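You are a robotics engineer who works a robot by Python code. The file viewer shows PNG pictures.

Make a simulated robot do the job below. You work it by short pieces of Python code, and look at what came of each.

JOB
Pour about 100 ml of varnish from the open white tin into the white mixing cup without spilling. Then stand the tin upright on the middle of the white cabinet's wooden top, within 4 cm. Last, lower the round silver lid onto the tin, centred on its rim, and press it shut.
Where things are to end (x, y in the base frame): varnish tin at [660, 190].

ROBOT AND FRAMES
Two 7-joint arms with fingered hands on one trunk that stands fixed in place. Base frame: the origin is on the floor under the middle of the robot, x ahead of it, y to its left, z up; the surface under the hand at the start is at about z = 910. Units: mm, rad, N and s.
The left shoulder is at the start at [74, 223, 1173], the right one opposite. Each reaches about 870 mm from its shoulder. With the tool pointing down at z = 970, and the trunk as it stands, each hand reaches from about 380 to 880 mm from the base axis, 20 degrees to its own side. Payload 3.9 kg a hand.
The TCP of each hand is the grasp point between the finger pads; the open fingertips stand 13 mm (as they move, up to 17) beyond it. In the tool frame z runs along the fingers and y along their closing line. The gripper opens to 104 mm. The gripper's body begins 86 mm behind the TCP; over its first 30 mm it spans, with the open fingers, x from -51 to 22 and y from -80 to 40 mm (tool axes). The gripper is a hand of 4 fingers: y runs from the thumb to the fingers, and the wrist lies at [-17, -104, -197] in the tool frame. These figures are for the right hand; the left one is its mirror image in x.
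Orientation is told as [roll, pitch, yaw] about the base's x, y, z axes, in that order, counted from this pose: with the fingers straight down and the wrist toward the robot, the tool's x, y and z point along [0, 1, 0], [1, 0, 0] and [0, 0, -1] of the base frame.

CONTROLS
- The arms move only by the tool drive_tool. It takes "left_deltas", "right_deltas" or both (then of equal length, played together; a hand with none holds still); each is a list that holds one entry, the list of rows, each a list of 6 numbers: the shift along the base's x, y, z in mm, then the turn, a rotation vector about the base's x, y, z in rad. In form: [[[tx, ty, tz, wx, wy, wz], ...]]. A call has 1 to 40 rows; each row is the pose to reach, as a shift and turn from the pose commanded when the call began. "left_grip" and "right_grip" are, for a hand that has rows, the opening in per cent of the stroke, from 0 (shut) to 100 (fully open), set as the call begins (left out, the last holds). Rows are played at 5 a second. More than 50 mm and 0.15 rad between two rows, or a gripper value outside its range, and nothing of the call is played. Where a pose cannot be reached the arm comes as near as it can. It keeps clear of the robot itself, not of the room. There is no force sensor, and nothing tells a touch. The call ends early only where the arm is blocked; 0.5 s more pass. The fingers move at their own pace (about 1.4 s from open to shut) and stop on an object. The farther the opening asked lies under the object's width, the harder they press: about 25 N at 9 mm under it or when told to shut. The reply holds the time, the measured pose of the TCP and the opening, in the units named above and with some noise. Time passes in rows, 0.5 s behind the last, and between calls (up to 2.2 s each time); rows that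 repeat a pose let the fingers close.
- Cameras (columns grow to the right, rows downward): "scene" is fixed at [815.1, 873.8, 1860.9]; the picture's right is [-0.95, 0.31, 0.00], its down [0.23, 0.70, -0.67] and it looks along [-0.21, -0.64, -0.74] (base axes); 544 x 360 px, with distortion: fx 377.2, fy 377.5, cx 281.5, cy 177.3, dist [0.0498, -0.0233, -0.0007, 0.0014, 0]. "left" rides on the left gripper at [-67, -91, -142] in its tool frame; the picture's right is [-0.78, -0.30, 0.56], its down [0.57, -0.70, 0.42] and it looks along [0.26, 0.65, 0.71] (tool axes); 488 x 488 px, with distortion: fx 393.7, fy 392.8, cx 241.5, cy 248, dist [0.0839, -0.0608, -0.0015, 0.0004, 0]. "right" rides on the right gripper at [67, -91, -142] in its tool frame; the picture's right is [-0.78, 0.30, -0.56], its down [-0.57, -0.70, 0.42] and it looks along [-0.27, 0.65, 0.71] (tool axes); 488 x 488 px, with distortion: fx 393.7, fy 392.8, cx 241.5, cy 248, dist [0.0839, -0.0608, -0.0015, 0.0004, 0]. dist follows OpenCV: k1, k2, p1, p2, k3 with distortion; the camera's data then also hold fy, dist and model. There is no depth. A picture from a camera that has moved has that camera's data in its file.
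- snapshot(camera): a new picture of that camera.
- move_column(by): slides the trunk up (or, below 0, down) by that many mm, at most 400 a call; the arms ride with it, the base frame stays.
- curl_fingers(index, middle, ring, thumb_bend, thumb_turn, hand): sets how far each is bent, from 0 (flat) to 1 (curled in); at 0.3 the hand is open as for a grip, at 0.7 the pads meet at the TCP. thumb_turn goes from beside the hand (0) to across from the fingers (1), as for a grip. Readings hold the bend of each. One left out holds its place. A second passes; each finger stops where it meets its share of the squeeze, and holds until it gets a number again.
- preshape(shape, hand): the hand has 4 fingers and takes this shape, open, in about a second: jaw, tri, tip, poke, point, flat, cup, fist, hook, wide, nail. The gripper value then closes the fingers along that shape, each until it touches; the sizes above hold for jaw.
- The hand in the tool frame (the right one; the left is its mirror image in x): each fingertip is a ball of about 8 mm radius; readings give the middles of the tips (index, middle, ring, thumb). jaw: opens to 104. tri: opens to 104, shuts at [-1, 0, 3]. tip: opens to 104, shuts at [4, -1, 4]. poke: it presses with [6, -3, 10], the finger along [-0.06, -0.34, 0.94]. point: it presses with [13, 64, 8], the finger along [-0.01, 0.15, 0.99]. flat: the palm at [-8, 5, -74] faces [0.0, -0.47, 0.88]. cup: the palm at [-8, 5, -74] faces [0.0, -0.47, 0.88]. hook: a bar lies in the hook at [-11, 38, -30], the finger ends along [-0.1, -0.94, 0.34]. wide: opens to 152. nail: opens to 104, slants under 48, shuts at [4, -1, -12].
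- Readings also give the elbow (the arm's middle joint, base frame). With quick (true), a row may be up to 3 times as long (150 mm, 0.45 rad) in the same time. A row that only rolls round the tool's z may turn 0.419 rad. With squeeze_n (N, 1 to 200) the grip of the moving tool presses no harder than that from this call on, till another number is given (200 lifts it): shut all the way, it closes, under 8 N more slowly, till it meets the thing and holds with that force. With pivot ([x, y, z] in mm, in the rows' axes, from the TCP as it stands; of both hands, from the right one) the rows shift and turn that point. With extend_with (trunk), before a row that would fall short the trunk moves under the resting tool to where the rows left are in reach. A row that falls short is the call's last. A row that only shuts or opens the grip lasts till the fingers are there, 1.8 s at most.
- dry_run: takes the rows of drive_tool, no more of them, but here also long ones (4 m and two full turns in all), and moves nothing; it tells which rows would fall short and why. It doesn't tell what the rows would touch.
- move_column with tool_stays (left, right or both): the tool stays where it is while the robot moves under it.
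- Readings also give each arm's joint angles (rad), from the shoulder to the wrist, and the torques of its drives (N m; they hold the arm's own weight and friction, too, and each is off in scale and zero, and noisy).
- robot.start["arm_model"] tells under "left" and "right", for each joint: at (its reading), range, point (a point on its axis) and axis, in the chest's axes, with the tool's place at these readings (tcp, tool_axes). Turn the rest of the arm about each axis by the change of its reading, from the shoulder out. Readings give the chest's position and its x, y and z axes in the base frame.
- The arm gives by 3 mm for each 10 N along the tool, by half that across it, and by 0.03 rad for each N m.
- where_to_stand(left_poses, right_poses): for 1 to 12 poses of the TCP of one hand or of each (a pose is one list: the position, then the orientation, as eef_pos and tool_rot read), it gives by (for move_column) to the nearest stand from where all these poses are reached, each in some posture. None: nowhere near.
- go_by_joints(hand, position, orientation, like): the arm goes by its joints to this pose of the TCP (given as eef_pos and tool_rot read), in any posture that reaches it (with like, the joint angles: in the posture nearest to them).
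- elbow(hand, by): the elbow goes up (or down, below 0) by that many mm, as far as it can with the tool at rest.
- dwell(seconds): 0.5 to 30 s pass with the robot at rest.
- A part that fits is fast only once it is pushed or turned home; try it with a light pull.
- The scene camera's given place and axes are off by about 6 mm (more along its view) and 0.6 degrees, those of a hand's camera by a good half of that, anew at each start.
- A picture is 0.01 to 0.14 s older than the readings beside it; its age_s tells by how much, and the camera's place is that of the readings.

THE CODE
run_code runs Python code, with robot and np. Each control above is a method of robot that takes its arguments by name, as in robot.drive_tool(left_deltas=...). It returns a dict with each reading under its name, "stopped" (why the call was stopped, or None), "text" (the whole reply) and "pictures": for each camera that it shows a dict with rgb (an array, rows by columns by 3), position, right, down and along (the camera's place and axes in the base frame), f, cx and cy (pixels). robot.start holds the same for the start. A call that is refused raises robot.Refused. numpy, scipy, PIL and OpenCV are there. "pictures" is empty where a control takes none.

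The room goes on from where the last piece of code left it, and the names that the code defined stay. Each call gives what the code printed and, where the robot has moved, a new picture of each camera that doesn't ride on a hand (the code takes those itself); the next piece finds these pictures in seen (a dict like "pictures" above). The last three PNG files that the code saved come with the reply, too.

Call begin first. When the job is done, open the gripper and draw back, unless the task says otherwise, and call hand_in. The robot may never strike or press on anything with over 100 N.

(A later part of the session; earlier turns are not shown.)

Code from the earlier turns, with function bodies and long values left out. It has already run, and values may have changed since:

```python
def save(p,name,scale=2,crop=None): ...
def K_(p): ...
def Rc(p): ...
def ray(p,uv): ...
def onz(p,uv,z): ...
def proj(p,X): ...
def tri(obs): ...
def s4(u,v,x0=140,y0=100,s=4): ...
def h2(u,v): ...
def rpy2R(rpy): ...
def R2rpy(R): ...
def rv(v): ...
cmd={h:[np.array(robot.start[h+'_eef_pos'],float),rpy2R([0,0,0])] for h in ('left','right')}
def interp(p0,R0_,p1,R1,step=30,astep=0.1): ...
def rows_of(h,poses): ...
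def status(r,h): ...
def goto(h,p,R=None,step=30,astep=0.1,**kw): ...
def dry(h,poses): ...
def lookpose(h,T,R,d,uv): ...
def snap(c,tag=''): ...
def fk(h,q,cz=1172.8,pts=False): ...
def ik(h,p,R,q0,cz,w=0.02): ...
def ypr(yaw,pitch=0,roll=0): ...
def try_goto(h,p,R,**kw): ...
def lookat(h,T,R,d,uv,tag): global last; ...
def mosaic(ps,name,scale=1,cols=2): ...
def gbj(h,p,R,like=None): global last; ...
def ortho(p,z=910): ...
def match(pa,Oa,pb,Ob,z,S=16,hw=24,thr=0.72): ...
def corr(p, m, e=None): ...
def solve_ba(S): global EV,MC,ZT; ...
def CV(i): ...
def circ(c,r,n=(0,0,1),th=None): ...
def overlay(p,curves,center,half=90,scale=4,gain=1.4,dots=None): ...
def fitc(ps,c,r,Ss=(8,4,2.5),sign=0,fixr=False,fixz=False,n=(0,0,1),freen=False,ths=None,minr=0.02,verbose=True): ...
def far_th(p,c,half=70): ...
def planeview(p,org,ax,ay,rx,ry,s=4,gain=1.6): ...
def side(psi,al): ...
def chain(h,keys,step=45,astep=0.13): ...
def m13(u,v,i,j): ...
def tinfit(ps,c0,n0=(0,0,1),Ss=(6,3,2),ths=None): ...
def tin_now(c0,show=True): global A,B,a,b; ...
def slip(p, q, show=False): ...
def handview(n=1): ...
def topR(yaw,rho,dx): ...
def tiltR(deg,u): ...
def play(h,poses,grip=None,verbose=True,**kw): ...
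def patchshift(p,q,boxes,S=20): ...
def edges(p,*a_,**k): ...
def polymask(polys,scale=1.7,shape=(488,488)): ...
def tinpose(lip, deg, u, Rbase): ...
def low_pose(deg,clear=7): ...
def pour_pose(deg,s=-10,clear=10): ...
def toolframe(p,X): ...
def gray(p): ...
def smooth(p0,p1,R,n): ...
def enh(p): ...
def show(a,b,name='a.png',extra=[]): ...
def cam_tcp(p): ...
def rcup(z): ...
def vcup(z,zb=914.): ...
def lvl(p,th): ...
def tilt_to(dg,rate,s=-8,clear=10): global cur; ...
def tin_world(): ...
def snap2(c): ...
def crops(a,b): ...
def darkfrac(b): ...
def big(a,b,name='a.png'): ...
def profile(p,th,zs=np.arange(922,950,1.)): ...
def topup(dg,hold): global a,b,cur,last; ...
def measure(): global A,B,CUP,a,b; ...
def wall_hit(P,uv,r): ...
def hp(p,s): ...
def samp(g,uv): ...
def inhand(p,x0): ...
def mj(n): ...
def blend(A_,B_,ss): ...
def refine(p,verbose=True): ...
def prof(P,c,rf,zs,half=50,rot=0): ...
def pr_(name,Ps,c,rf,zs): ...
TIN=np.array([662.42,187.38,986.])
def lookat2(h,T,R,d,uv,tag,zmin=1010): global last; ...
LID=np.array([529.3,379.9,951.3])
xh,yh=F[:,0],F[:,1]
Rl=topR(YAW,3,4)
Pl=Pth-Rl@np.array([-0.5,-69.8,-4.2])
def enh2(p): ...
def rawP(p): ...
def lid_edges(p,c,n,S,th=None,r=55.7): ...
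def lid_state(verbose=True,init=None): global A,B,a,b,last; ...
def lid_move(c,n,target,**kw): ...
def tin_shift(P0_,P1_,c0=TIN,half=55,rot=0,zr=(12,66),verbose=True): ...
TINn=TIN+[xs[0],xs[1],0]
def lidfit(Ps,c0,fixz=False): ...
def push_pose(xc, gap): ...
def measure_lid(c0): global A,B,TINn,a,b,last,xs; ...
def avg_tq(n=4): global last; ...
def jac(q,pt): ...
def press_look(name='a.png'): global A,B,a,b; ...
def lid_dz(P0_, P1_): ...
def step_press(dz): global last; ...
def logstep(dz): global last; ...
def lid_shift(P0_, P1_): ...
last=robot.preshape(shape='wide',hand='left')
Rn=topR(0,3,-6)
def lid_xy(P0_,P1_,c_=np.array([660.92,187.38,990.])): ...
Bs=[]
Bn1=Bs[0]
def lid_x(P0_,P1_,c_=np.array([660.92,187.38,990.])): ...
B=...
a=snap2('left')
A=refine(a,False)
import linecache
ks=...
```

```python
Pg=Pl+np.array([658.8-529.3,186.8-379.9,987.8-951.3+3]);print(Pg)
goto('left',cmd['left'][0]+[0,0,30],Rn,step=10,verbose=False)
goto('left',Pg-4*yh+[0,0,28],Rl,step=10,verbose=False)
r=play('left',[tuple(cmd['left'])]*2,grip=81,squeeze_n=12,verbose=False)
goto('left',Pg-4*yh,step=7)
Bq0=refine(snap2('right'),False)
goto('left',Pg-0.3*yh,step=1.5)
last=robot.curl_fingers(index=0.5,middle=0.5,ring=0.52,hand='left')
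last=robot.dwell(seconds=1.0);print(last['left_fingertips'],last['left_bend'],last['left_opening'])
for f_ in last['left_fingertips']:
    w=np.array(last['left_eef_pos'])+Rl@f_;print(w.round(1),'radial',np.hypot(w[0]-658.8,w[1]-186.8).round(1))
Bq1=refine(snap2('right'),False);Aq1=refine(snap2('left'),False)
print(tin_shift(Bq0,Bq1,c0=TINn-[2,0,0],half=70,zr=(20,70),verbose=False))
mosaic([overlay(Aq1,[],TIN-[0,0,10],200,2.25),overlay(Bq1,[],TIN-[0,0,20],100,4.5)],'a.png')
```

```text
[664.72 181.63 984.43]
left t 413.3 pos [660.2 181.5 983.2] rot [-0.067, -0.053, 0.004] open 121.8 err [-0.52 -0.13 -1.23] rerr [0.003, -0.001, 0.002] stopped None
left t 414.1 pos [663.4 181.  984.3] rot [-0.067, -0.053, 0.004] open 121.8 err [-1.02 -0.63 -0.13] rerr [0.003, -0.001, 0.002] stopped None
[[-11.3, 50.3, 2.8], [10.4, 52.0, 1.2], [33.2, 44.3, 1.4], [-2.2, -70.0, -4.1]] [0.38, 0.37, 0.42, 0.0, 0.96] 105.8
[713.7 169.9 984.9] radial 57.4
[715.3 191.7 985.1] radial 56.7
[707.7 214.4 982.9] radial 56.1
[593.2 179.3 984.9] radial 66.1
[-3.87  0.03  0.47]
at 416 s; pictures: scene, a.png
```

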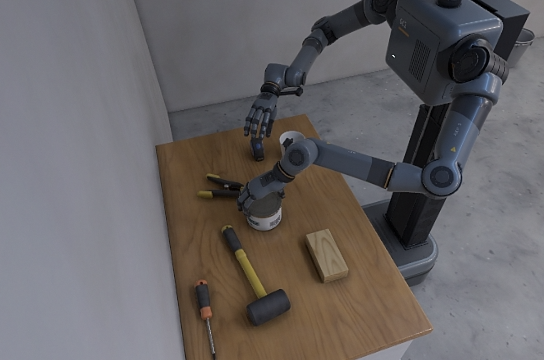

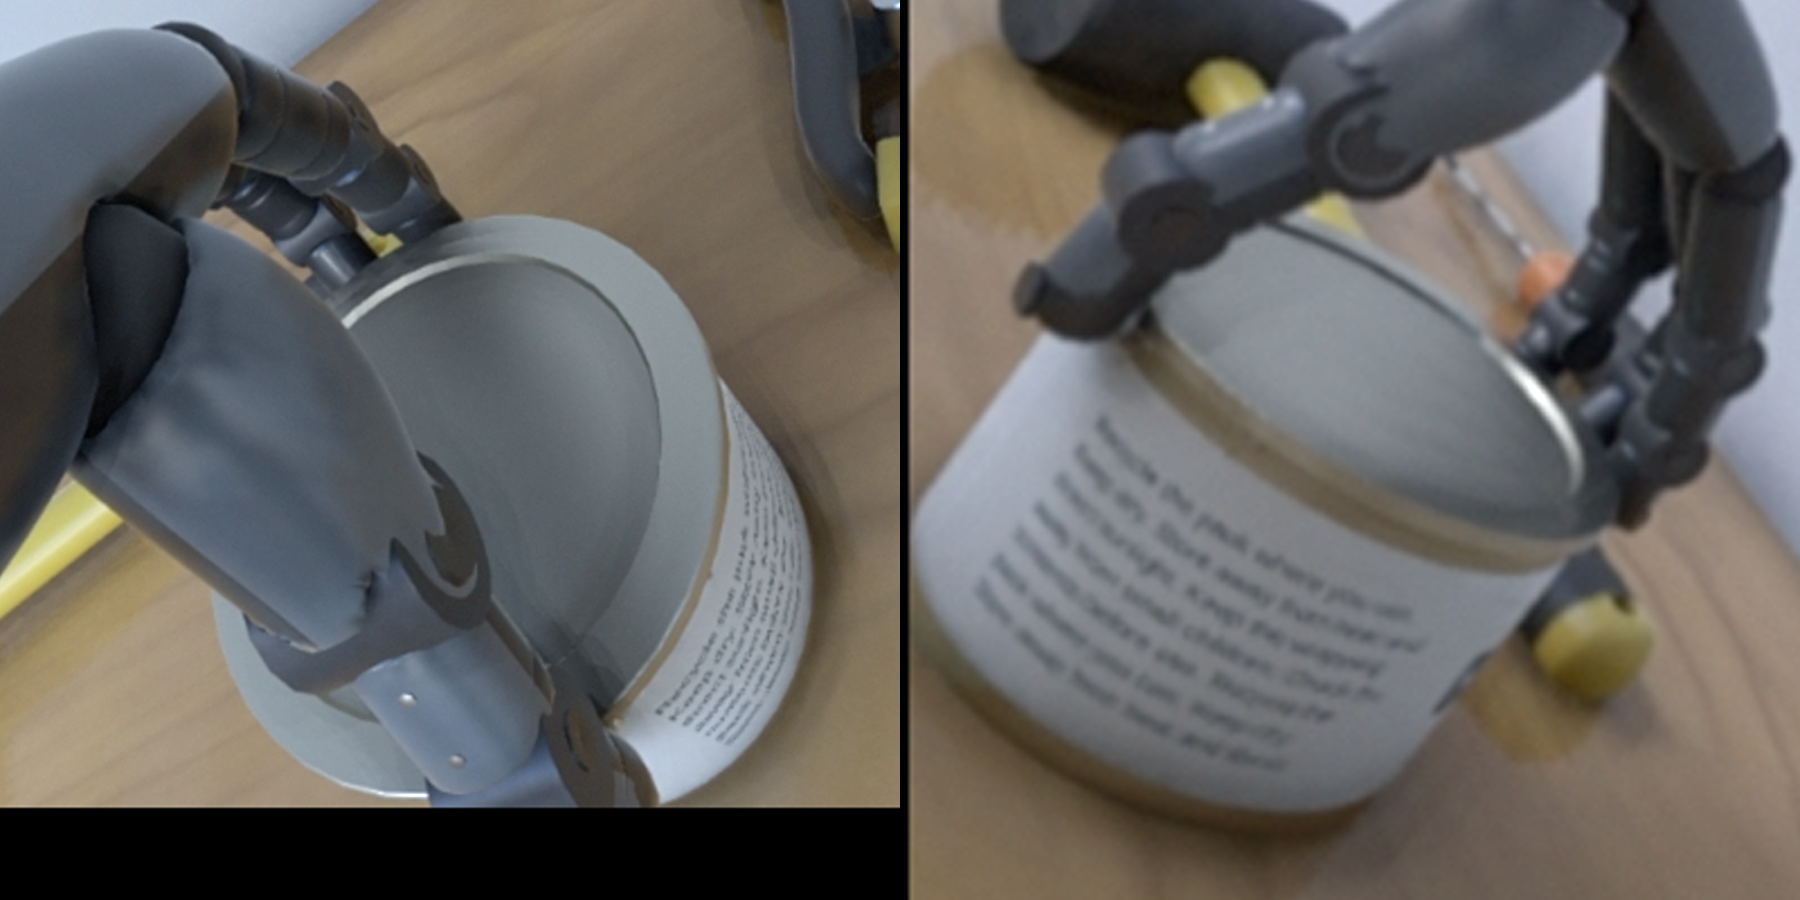

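```python
Pg0=cmd['left'][0].copy()
play('left',smooth(Pg0,Pg0+[0,0,6],Rl,6));last=robot.dwell(seconds=1.0)
Bq2=refine(snap2('right'),False);Aq2=refine(snap2('left'),False)
print(last['left_fingertips'],last['left_eef_pos'])
Tc=TINn+[-5.9,0.3,0]
th=far_th(Bq1,Tc,60)+np.pi;X=np.vstack([circ(Tc-[0,0,z],52,th=np.linspace(th[0],th[-1],120)) for z in np.arange(20,70,.7)])
g0=samp(hp(Bq1,1),proj(Bq1,X));g1=hp(Bq2,1);zs=np.arange(-2,9,.2)
cc=[np.corrcoef(g0,samp(g1,proj(Bq2,X+[0,0,z])))[0,1] for z in zs];print('tin rise',zs[int(np.argmax(cc))],max(cc))
mosaic([overlay(P_,[circ(Tc-[0,0,75],52),circ(Tc+[0,0,4],55.5)],TIN-[0,0,25],100,4.5) for P_ in (Bq1,Bq2)],'a.png')
mosaic([overlay(P_,[],TIN-[0,0,10],200,2.25) for P_ in (Aq1,Aq2)],'b.png')
```

```text
left t 417.7 pos [664.1 182.1 989.7] rot [-0.066, -0.052, 0.003] open 105.8 err [-0.32  0.47 -0.73] rerr [0.004, 0.0, 0.001] stopped None
[[-11.3, 50.3, 2.8], [10.4, 52.0, 1.2], [33.2, 44.3, 1.4], [-2.2, -70.0, -4.1]] [664.0, 182.2, 989.5]
tin rise 4.599999999999999 0.9492465160235651
at 419 s; pictures: scene, a.png, b.png
```

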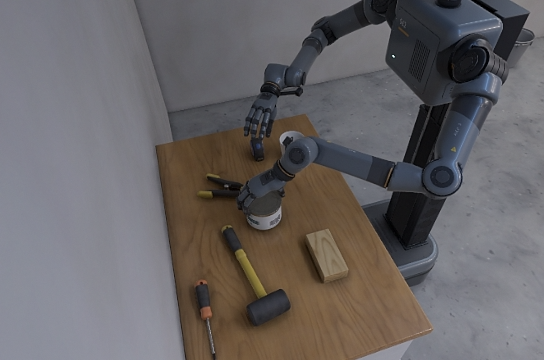

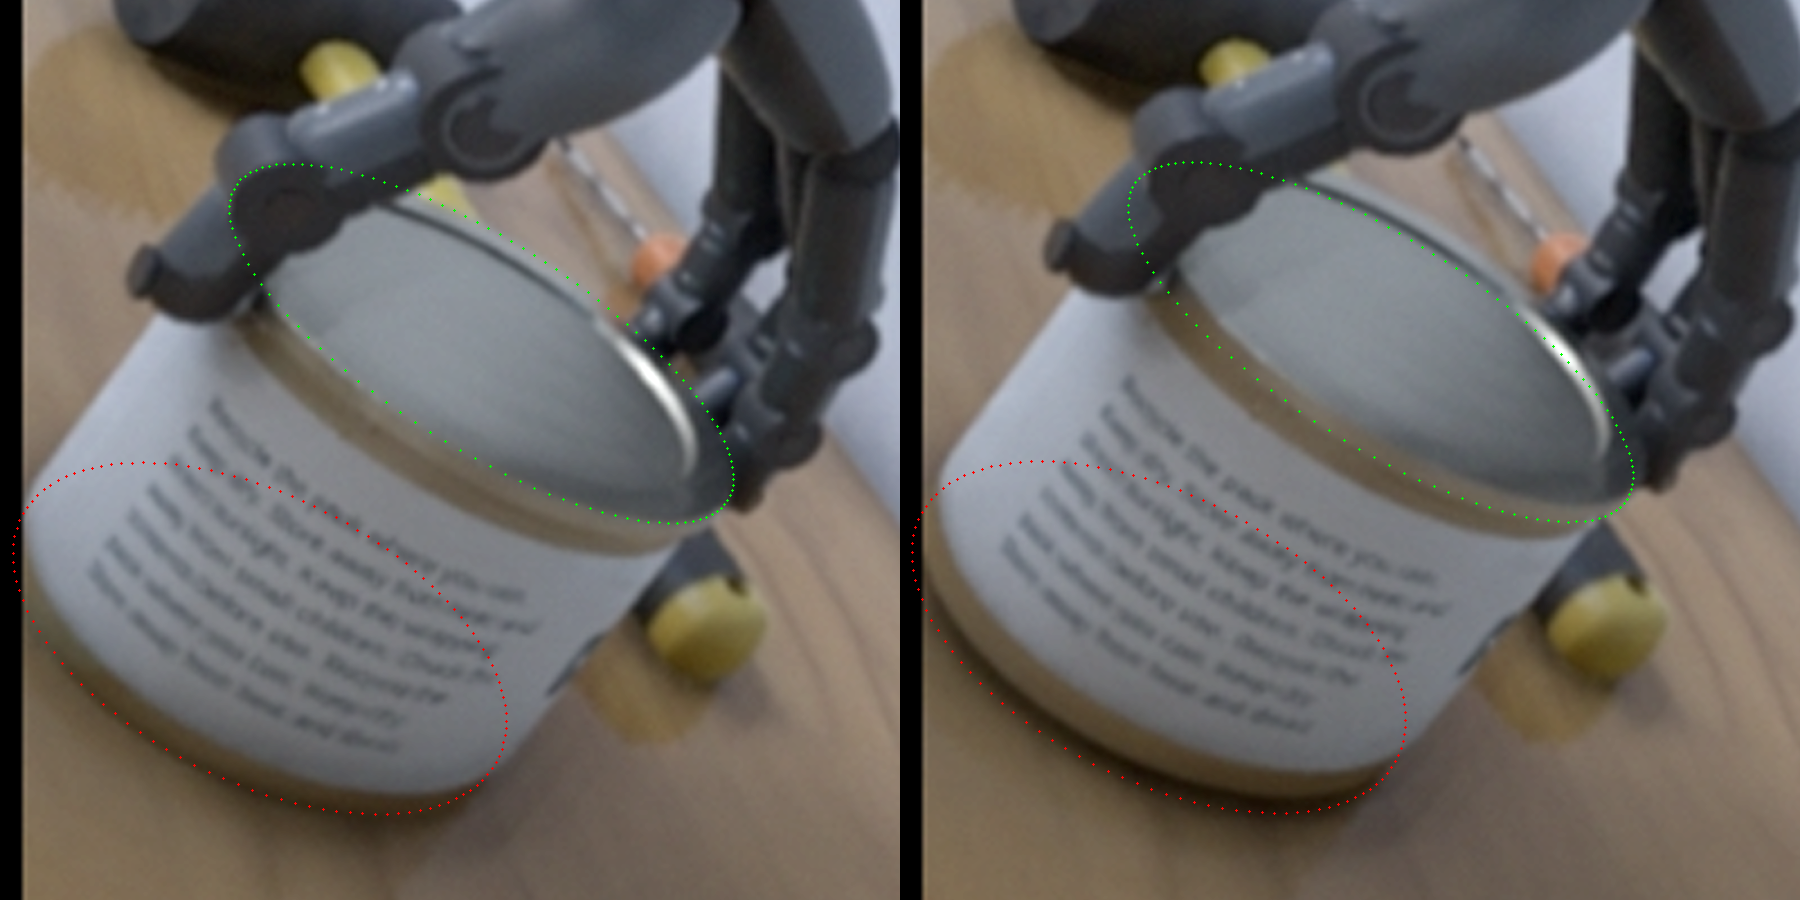

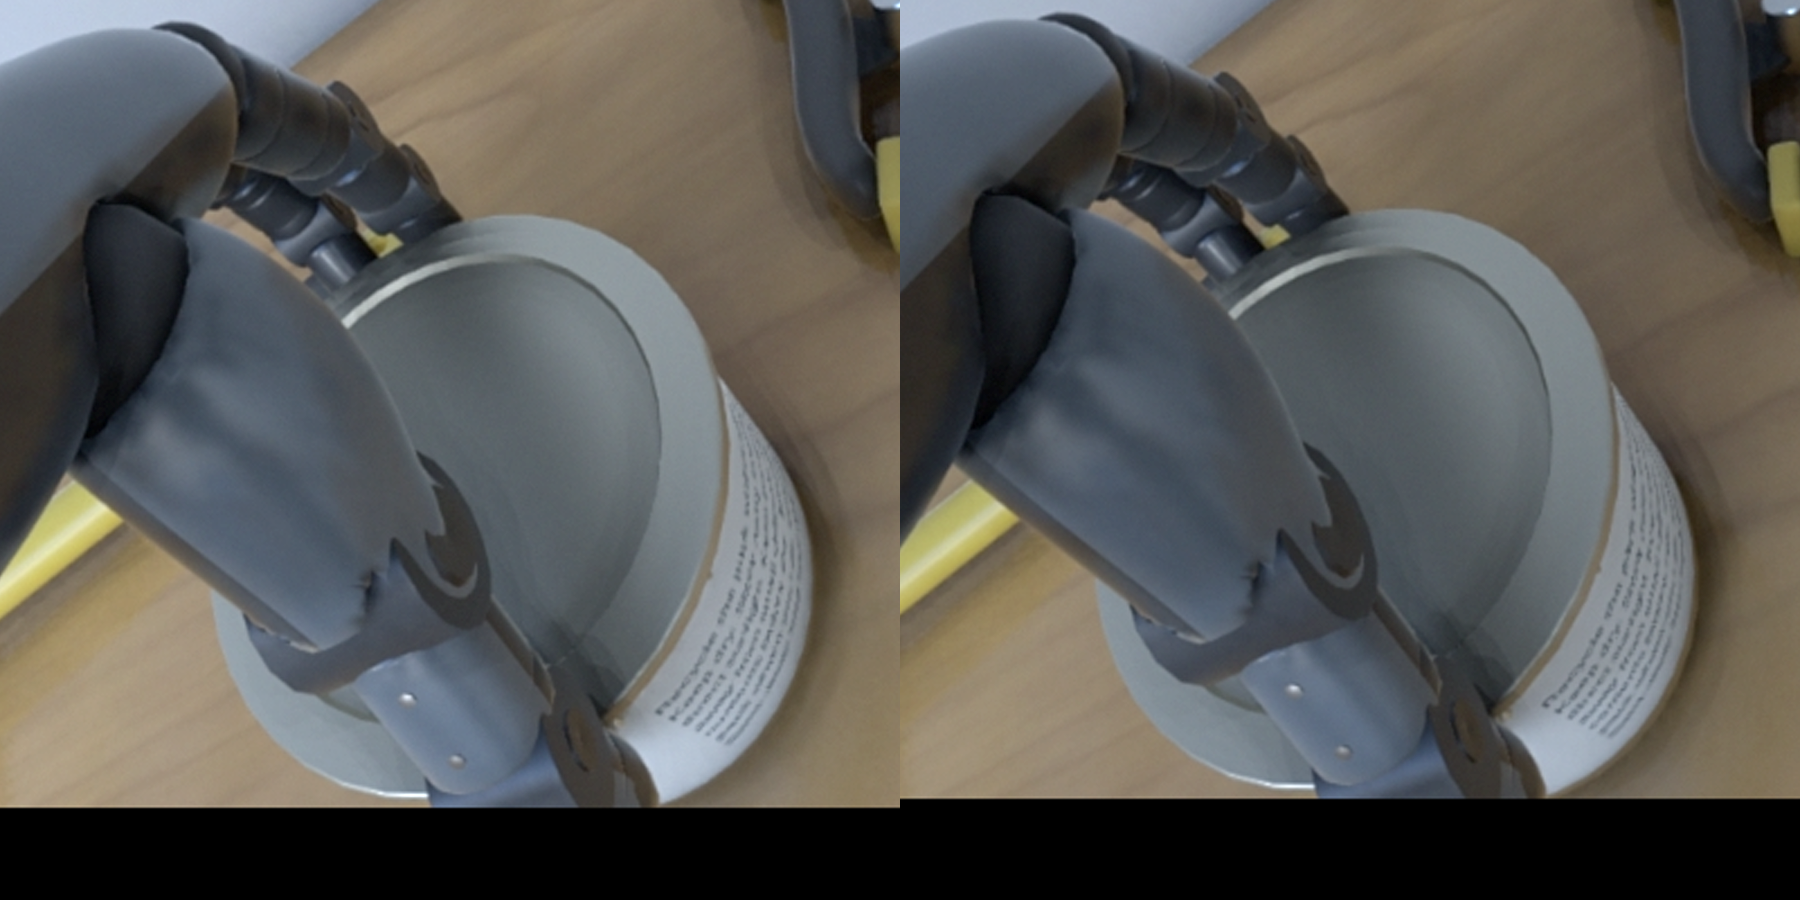

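```python
P1=Pg0+[4.5,2.8,6];P2=Pg0+[4.5,2.8,0]
play('left',smooth(Pg0+[0,0,6],P1,Rl,5)+smooth(P1,P2,Rl,8))
last=robot.dwell(seconds=0.5)
last=robot.curl_fingers(index=0.15,middle=0.15,ring=0.15,hand='left')
print(last['left_fingertips'],last['left_opening'])
goto('left',P2-5*yh,step=2)
Bq3=refine(snap2('right'),False);Aq3=refine(snap2('left'),False)
mosaic([overlay(Aq3,[],TIN-[0,0,10],200,2.25),overlay(Bq3,[circ([660,190,911],52),circ([660,190,990],55.5)],TIN-[0,0,25],100,4.5)],'a.png')
```

```text
left t 421.4 pos [669.1 185.5 984.2] rot [-0.066, -0.052, 0.003] open 105.8 err [ 0.18  1.07 -0.23] rerr [0.004, 0.0, 0.001] stopped None
[[-13.9, 71.9, -4.2], [10.9, 69.2, -1.0], [34.7, 67.0, -4.7], [-2.2, -70.0, -4.1]] 127.6
left t 424.3 pos [663.9 184.8 984.6] rot [-0.066, -0.052, 0.003] open 134.4 err [-0.02  0.37  0.17] rerr [0.004, 0.0, 0.001] stopped None
at 424 s; pictures: scene, a.png
```

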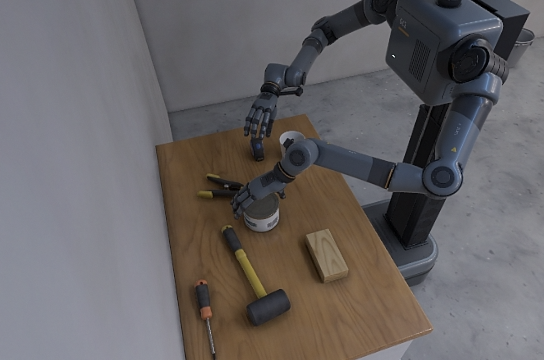

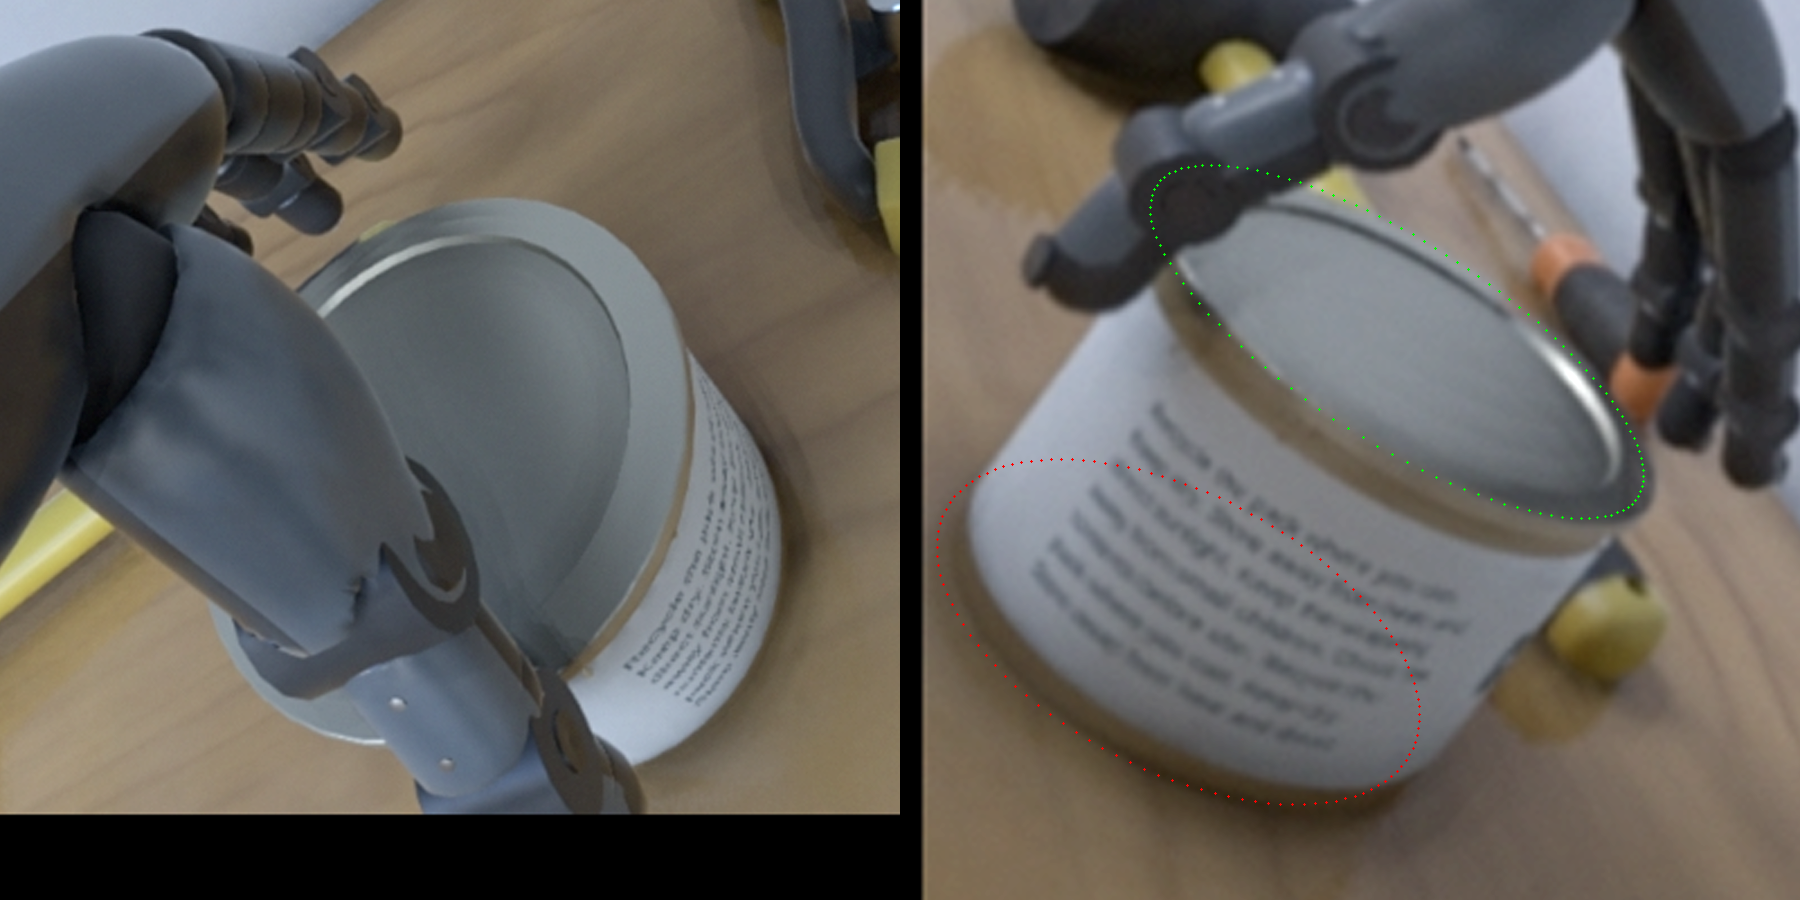

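```python
goto('left',cmd['left'][0]+[-3,0,12],step=4,verbose=False)
goto('left',[662.5,190,1027],Rn,step=10)
c0=measure_lid([662.5,188.5])
```

```text
left t 426.8 pos [ 662.4  189.8 1027.6] rot [0.1, -0.052, -0.003] open 134.4 err [-0.1 -0.2  0.6] rerr [-0.005, 0.0, -0.001] stopped None
tin [663.63 189.05] lid [662.96 188.43] offset [-0.67 -0.62] free z [663.02 188.41 990.06] [-0.61 -0.64]
at 427 s; pictures: scene, a.png
```

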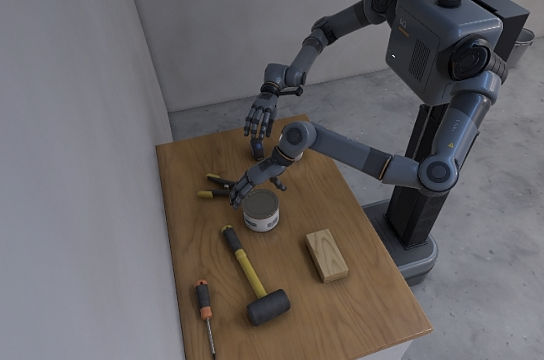

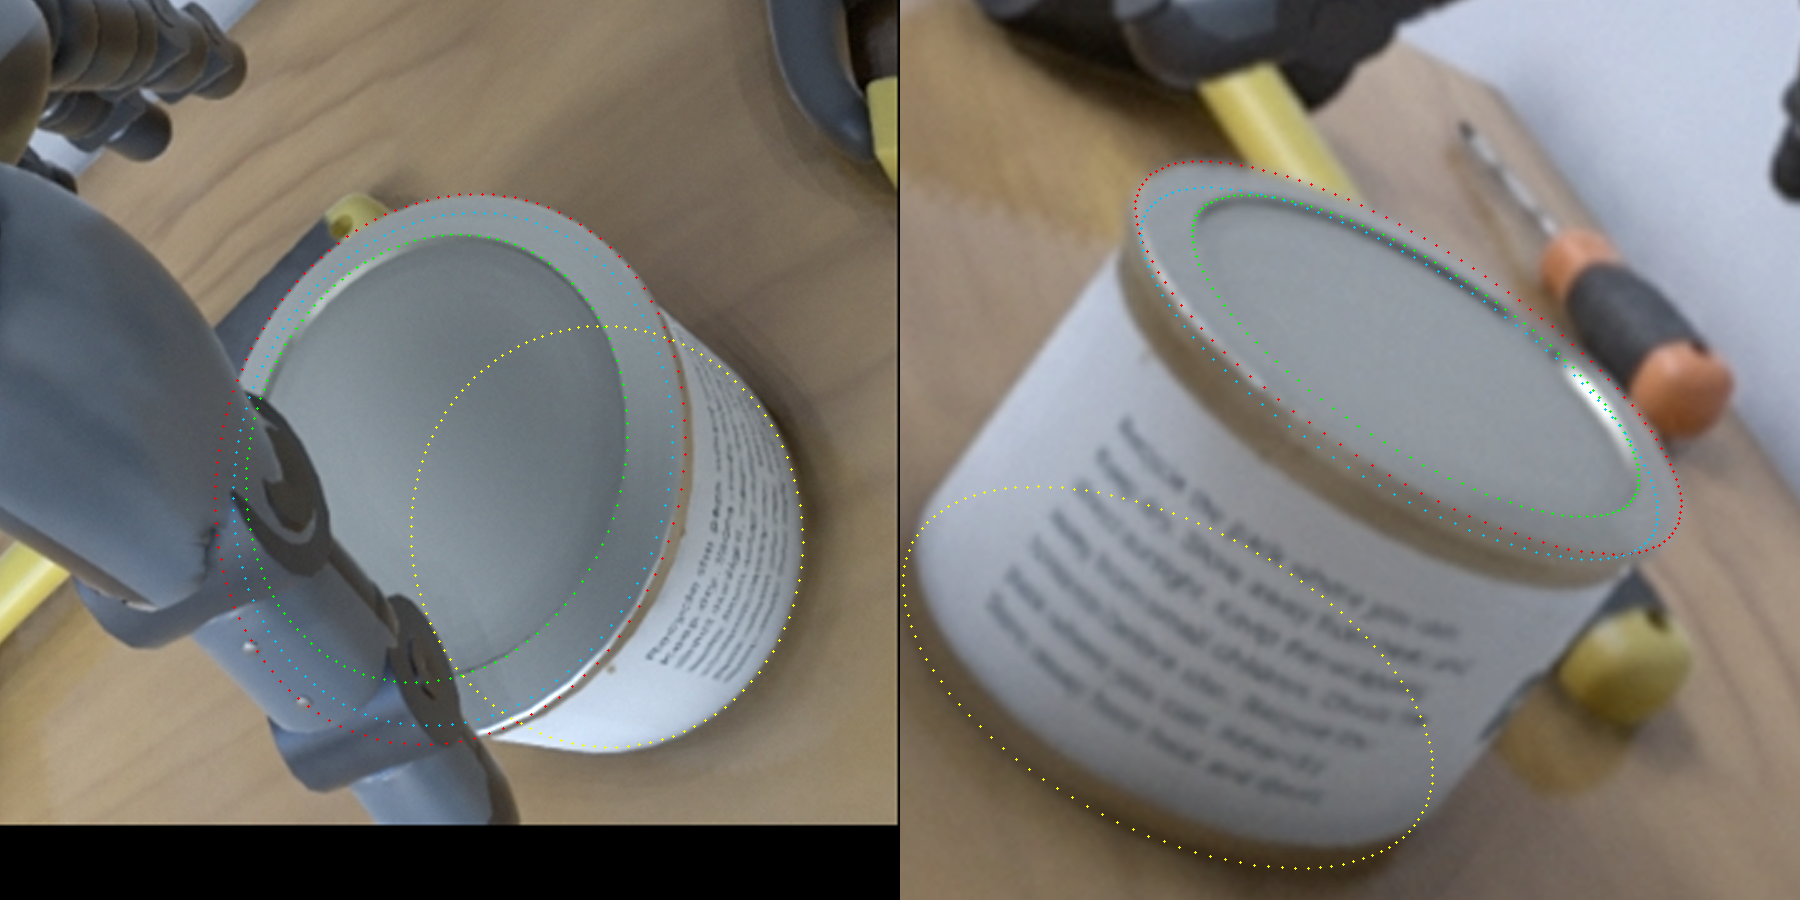

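```python
goto('left',cmd['left'][0]+[0,0,130],step=25)
last=robot.preshape(shape='jaw',hand='left')
try_goto('left',np.array([540,330,1200.]),ypr(0))
goto('right',cmd['right'][0]+[0,0,110],step=25)
try_goto('right',np.array([520,-210,1190.]),ypr(20,-10))
last=robot.dwell(seconds=1.0)
a=snap2('left');b=snap2('right');s=snap2('scene')
mosaic([a['rgb'],b['rgb']],'a.png',1.8)
s0=robot.start['pictures']['scene']['rgb']
mosaic([s0[90:360,130:460],s['rgb'][90:360,130:460]],'b.png',2.7)
print(last['left_eef_pos'],last['right_eef_pos'],last['left_opening'],last['right_opening'])
```

```text
left t 428.8 pos [ 662.6  190.5 1154.1] rot [0.1, -0.05, -0.003] open 134.4 err [ 0.1  0.5 -2.9] rerr [-0.005, 0.002, -0.001] stopped None
left t 431.3 pos [ 539.3  331.3 1198.7] rot [0.002, -0.009, -0.001] open 95.9 err [-0.7  1.3 -1.3] rerr [0.002, -0.009, -0.001] stopped None
right t 432.8 pos [ 595.6   -8.1 1180. ] rot [0.001, -0.658, 0.956] open 103.7 err [0.6 1.9 2. ] rerr [-0.004, 0.004, -0.003] stopped None
right t 434.8 pos [ 518.8 -209.4 1189.9] rot [0.002, -0.18, 0.347] open 103.7 err [-1.2  0.6 -0.1] rerr [0.004, -0.004, -0.002] stopped None
[538.5, 330.2, 1199.8] [518.6, -208.4, 1187.5] 95.9 103.7
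at 436 s; pictures: scene, a.png, b.png
```

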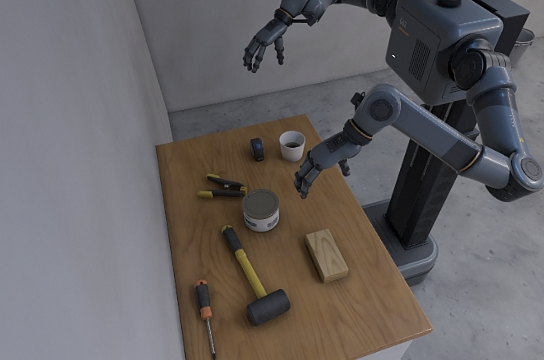

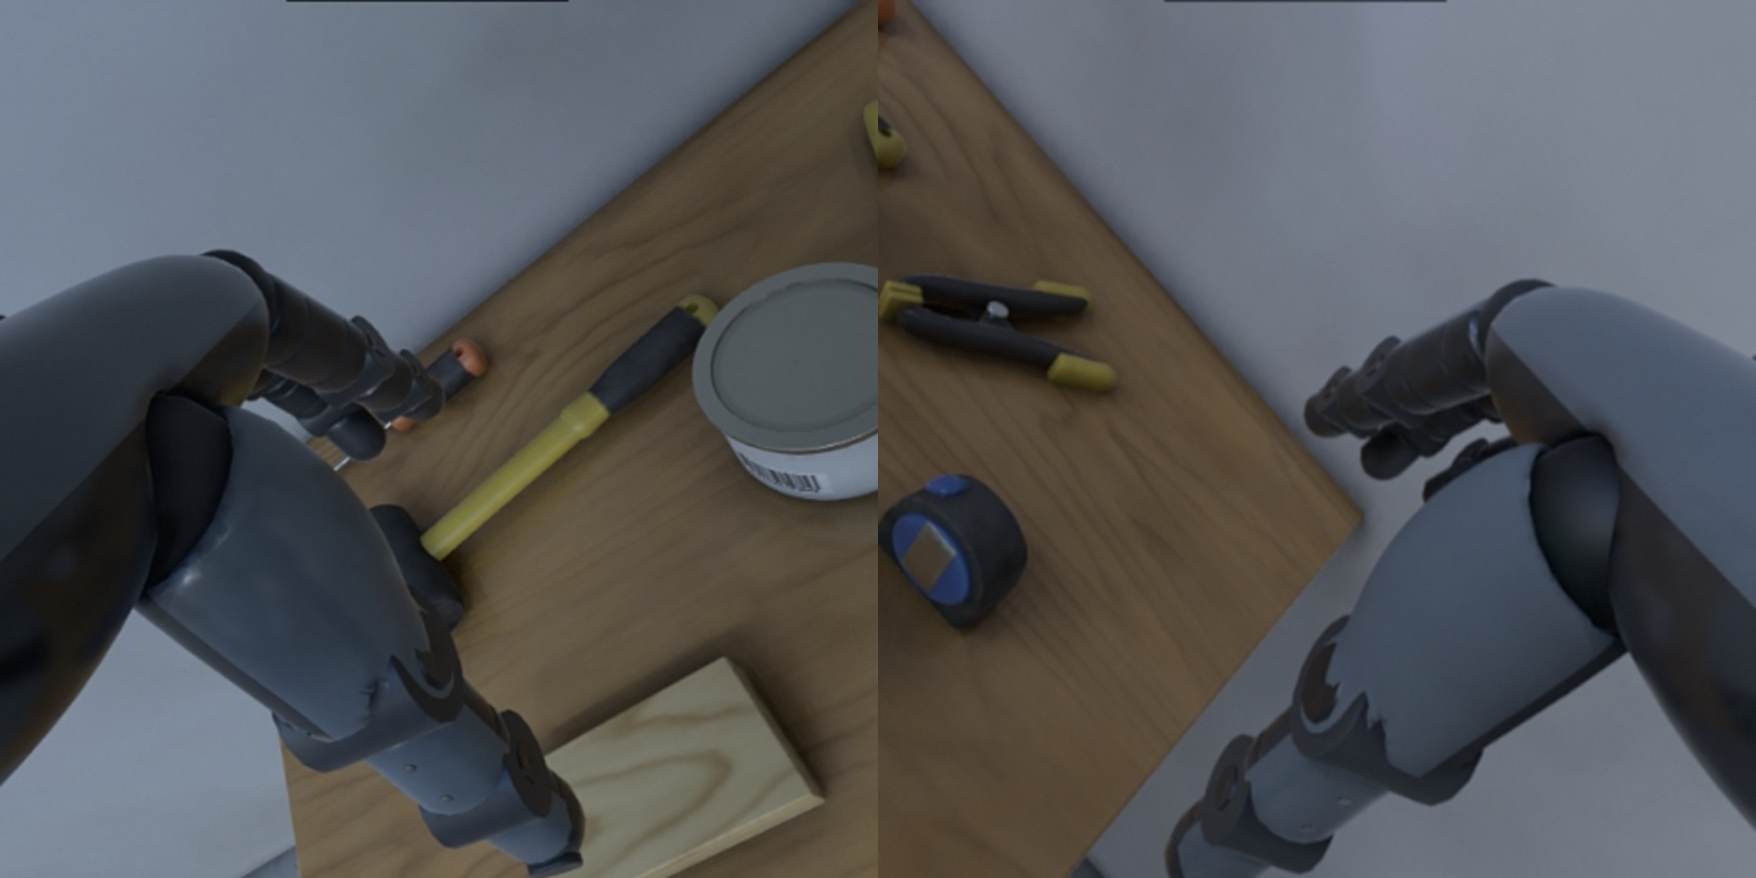

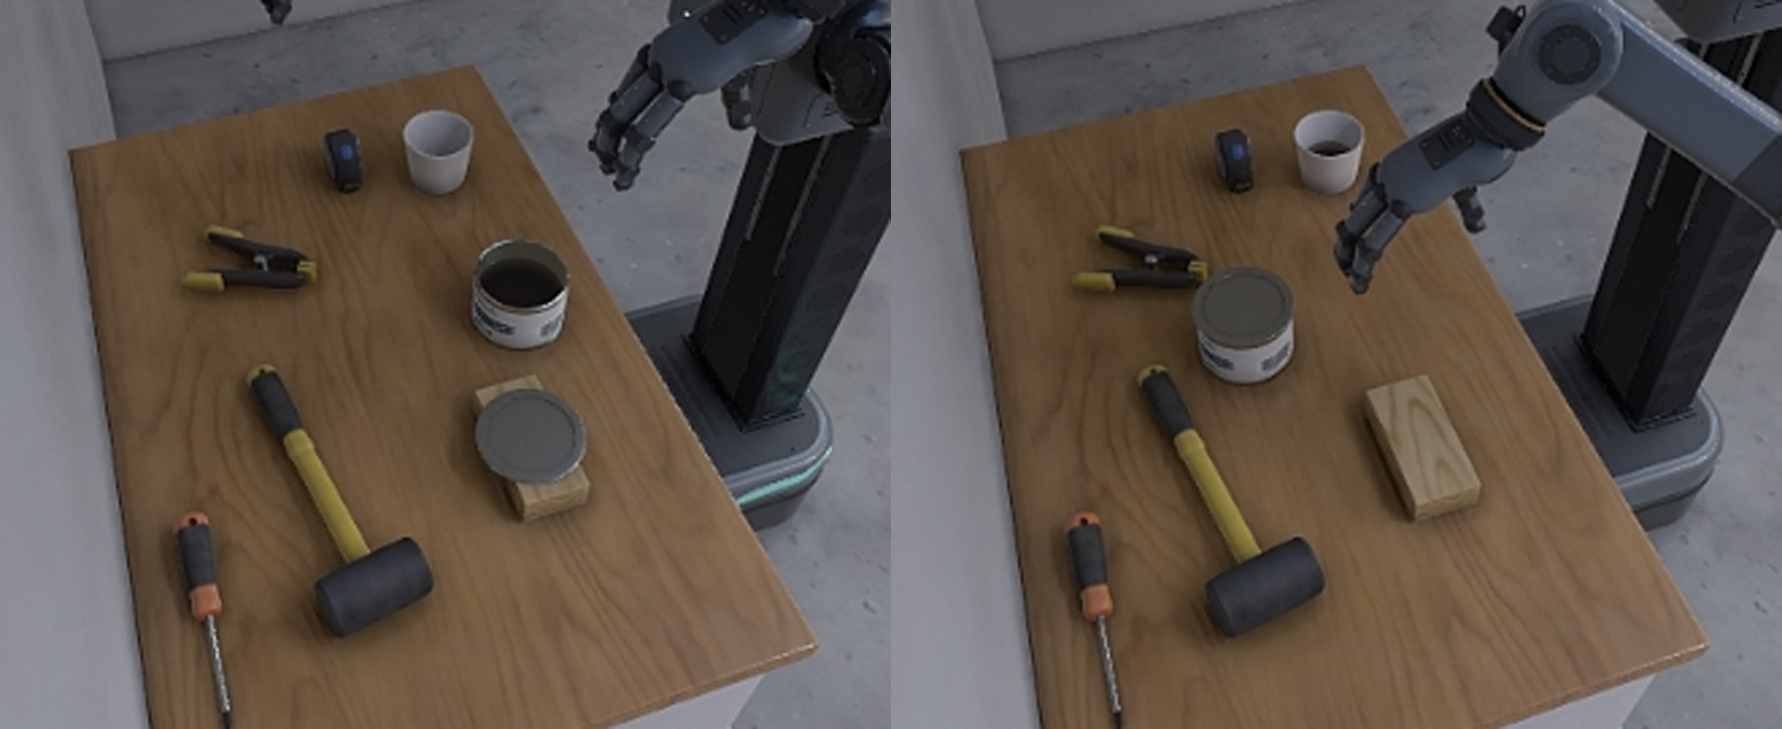

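Request:
hand_in()

```text
Handed in.
```

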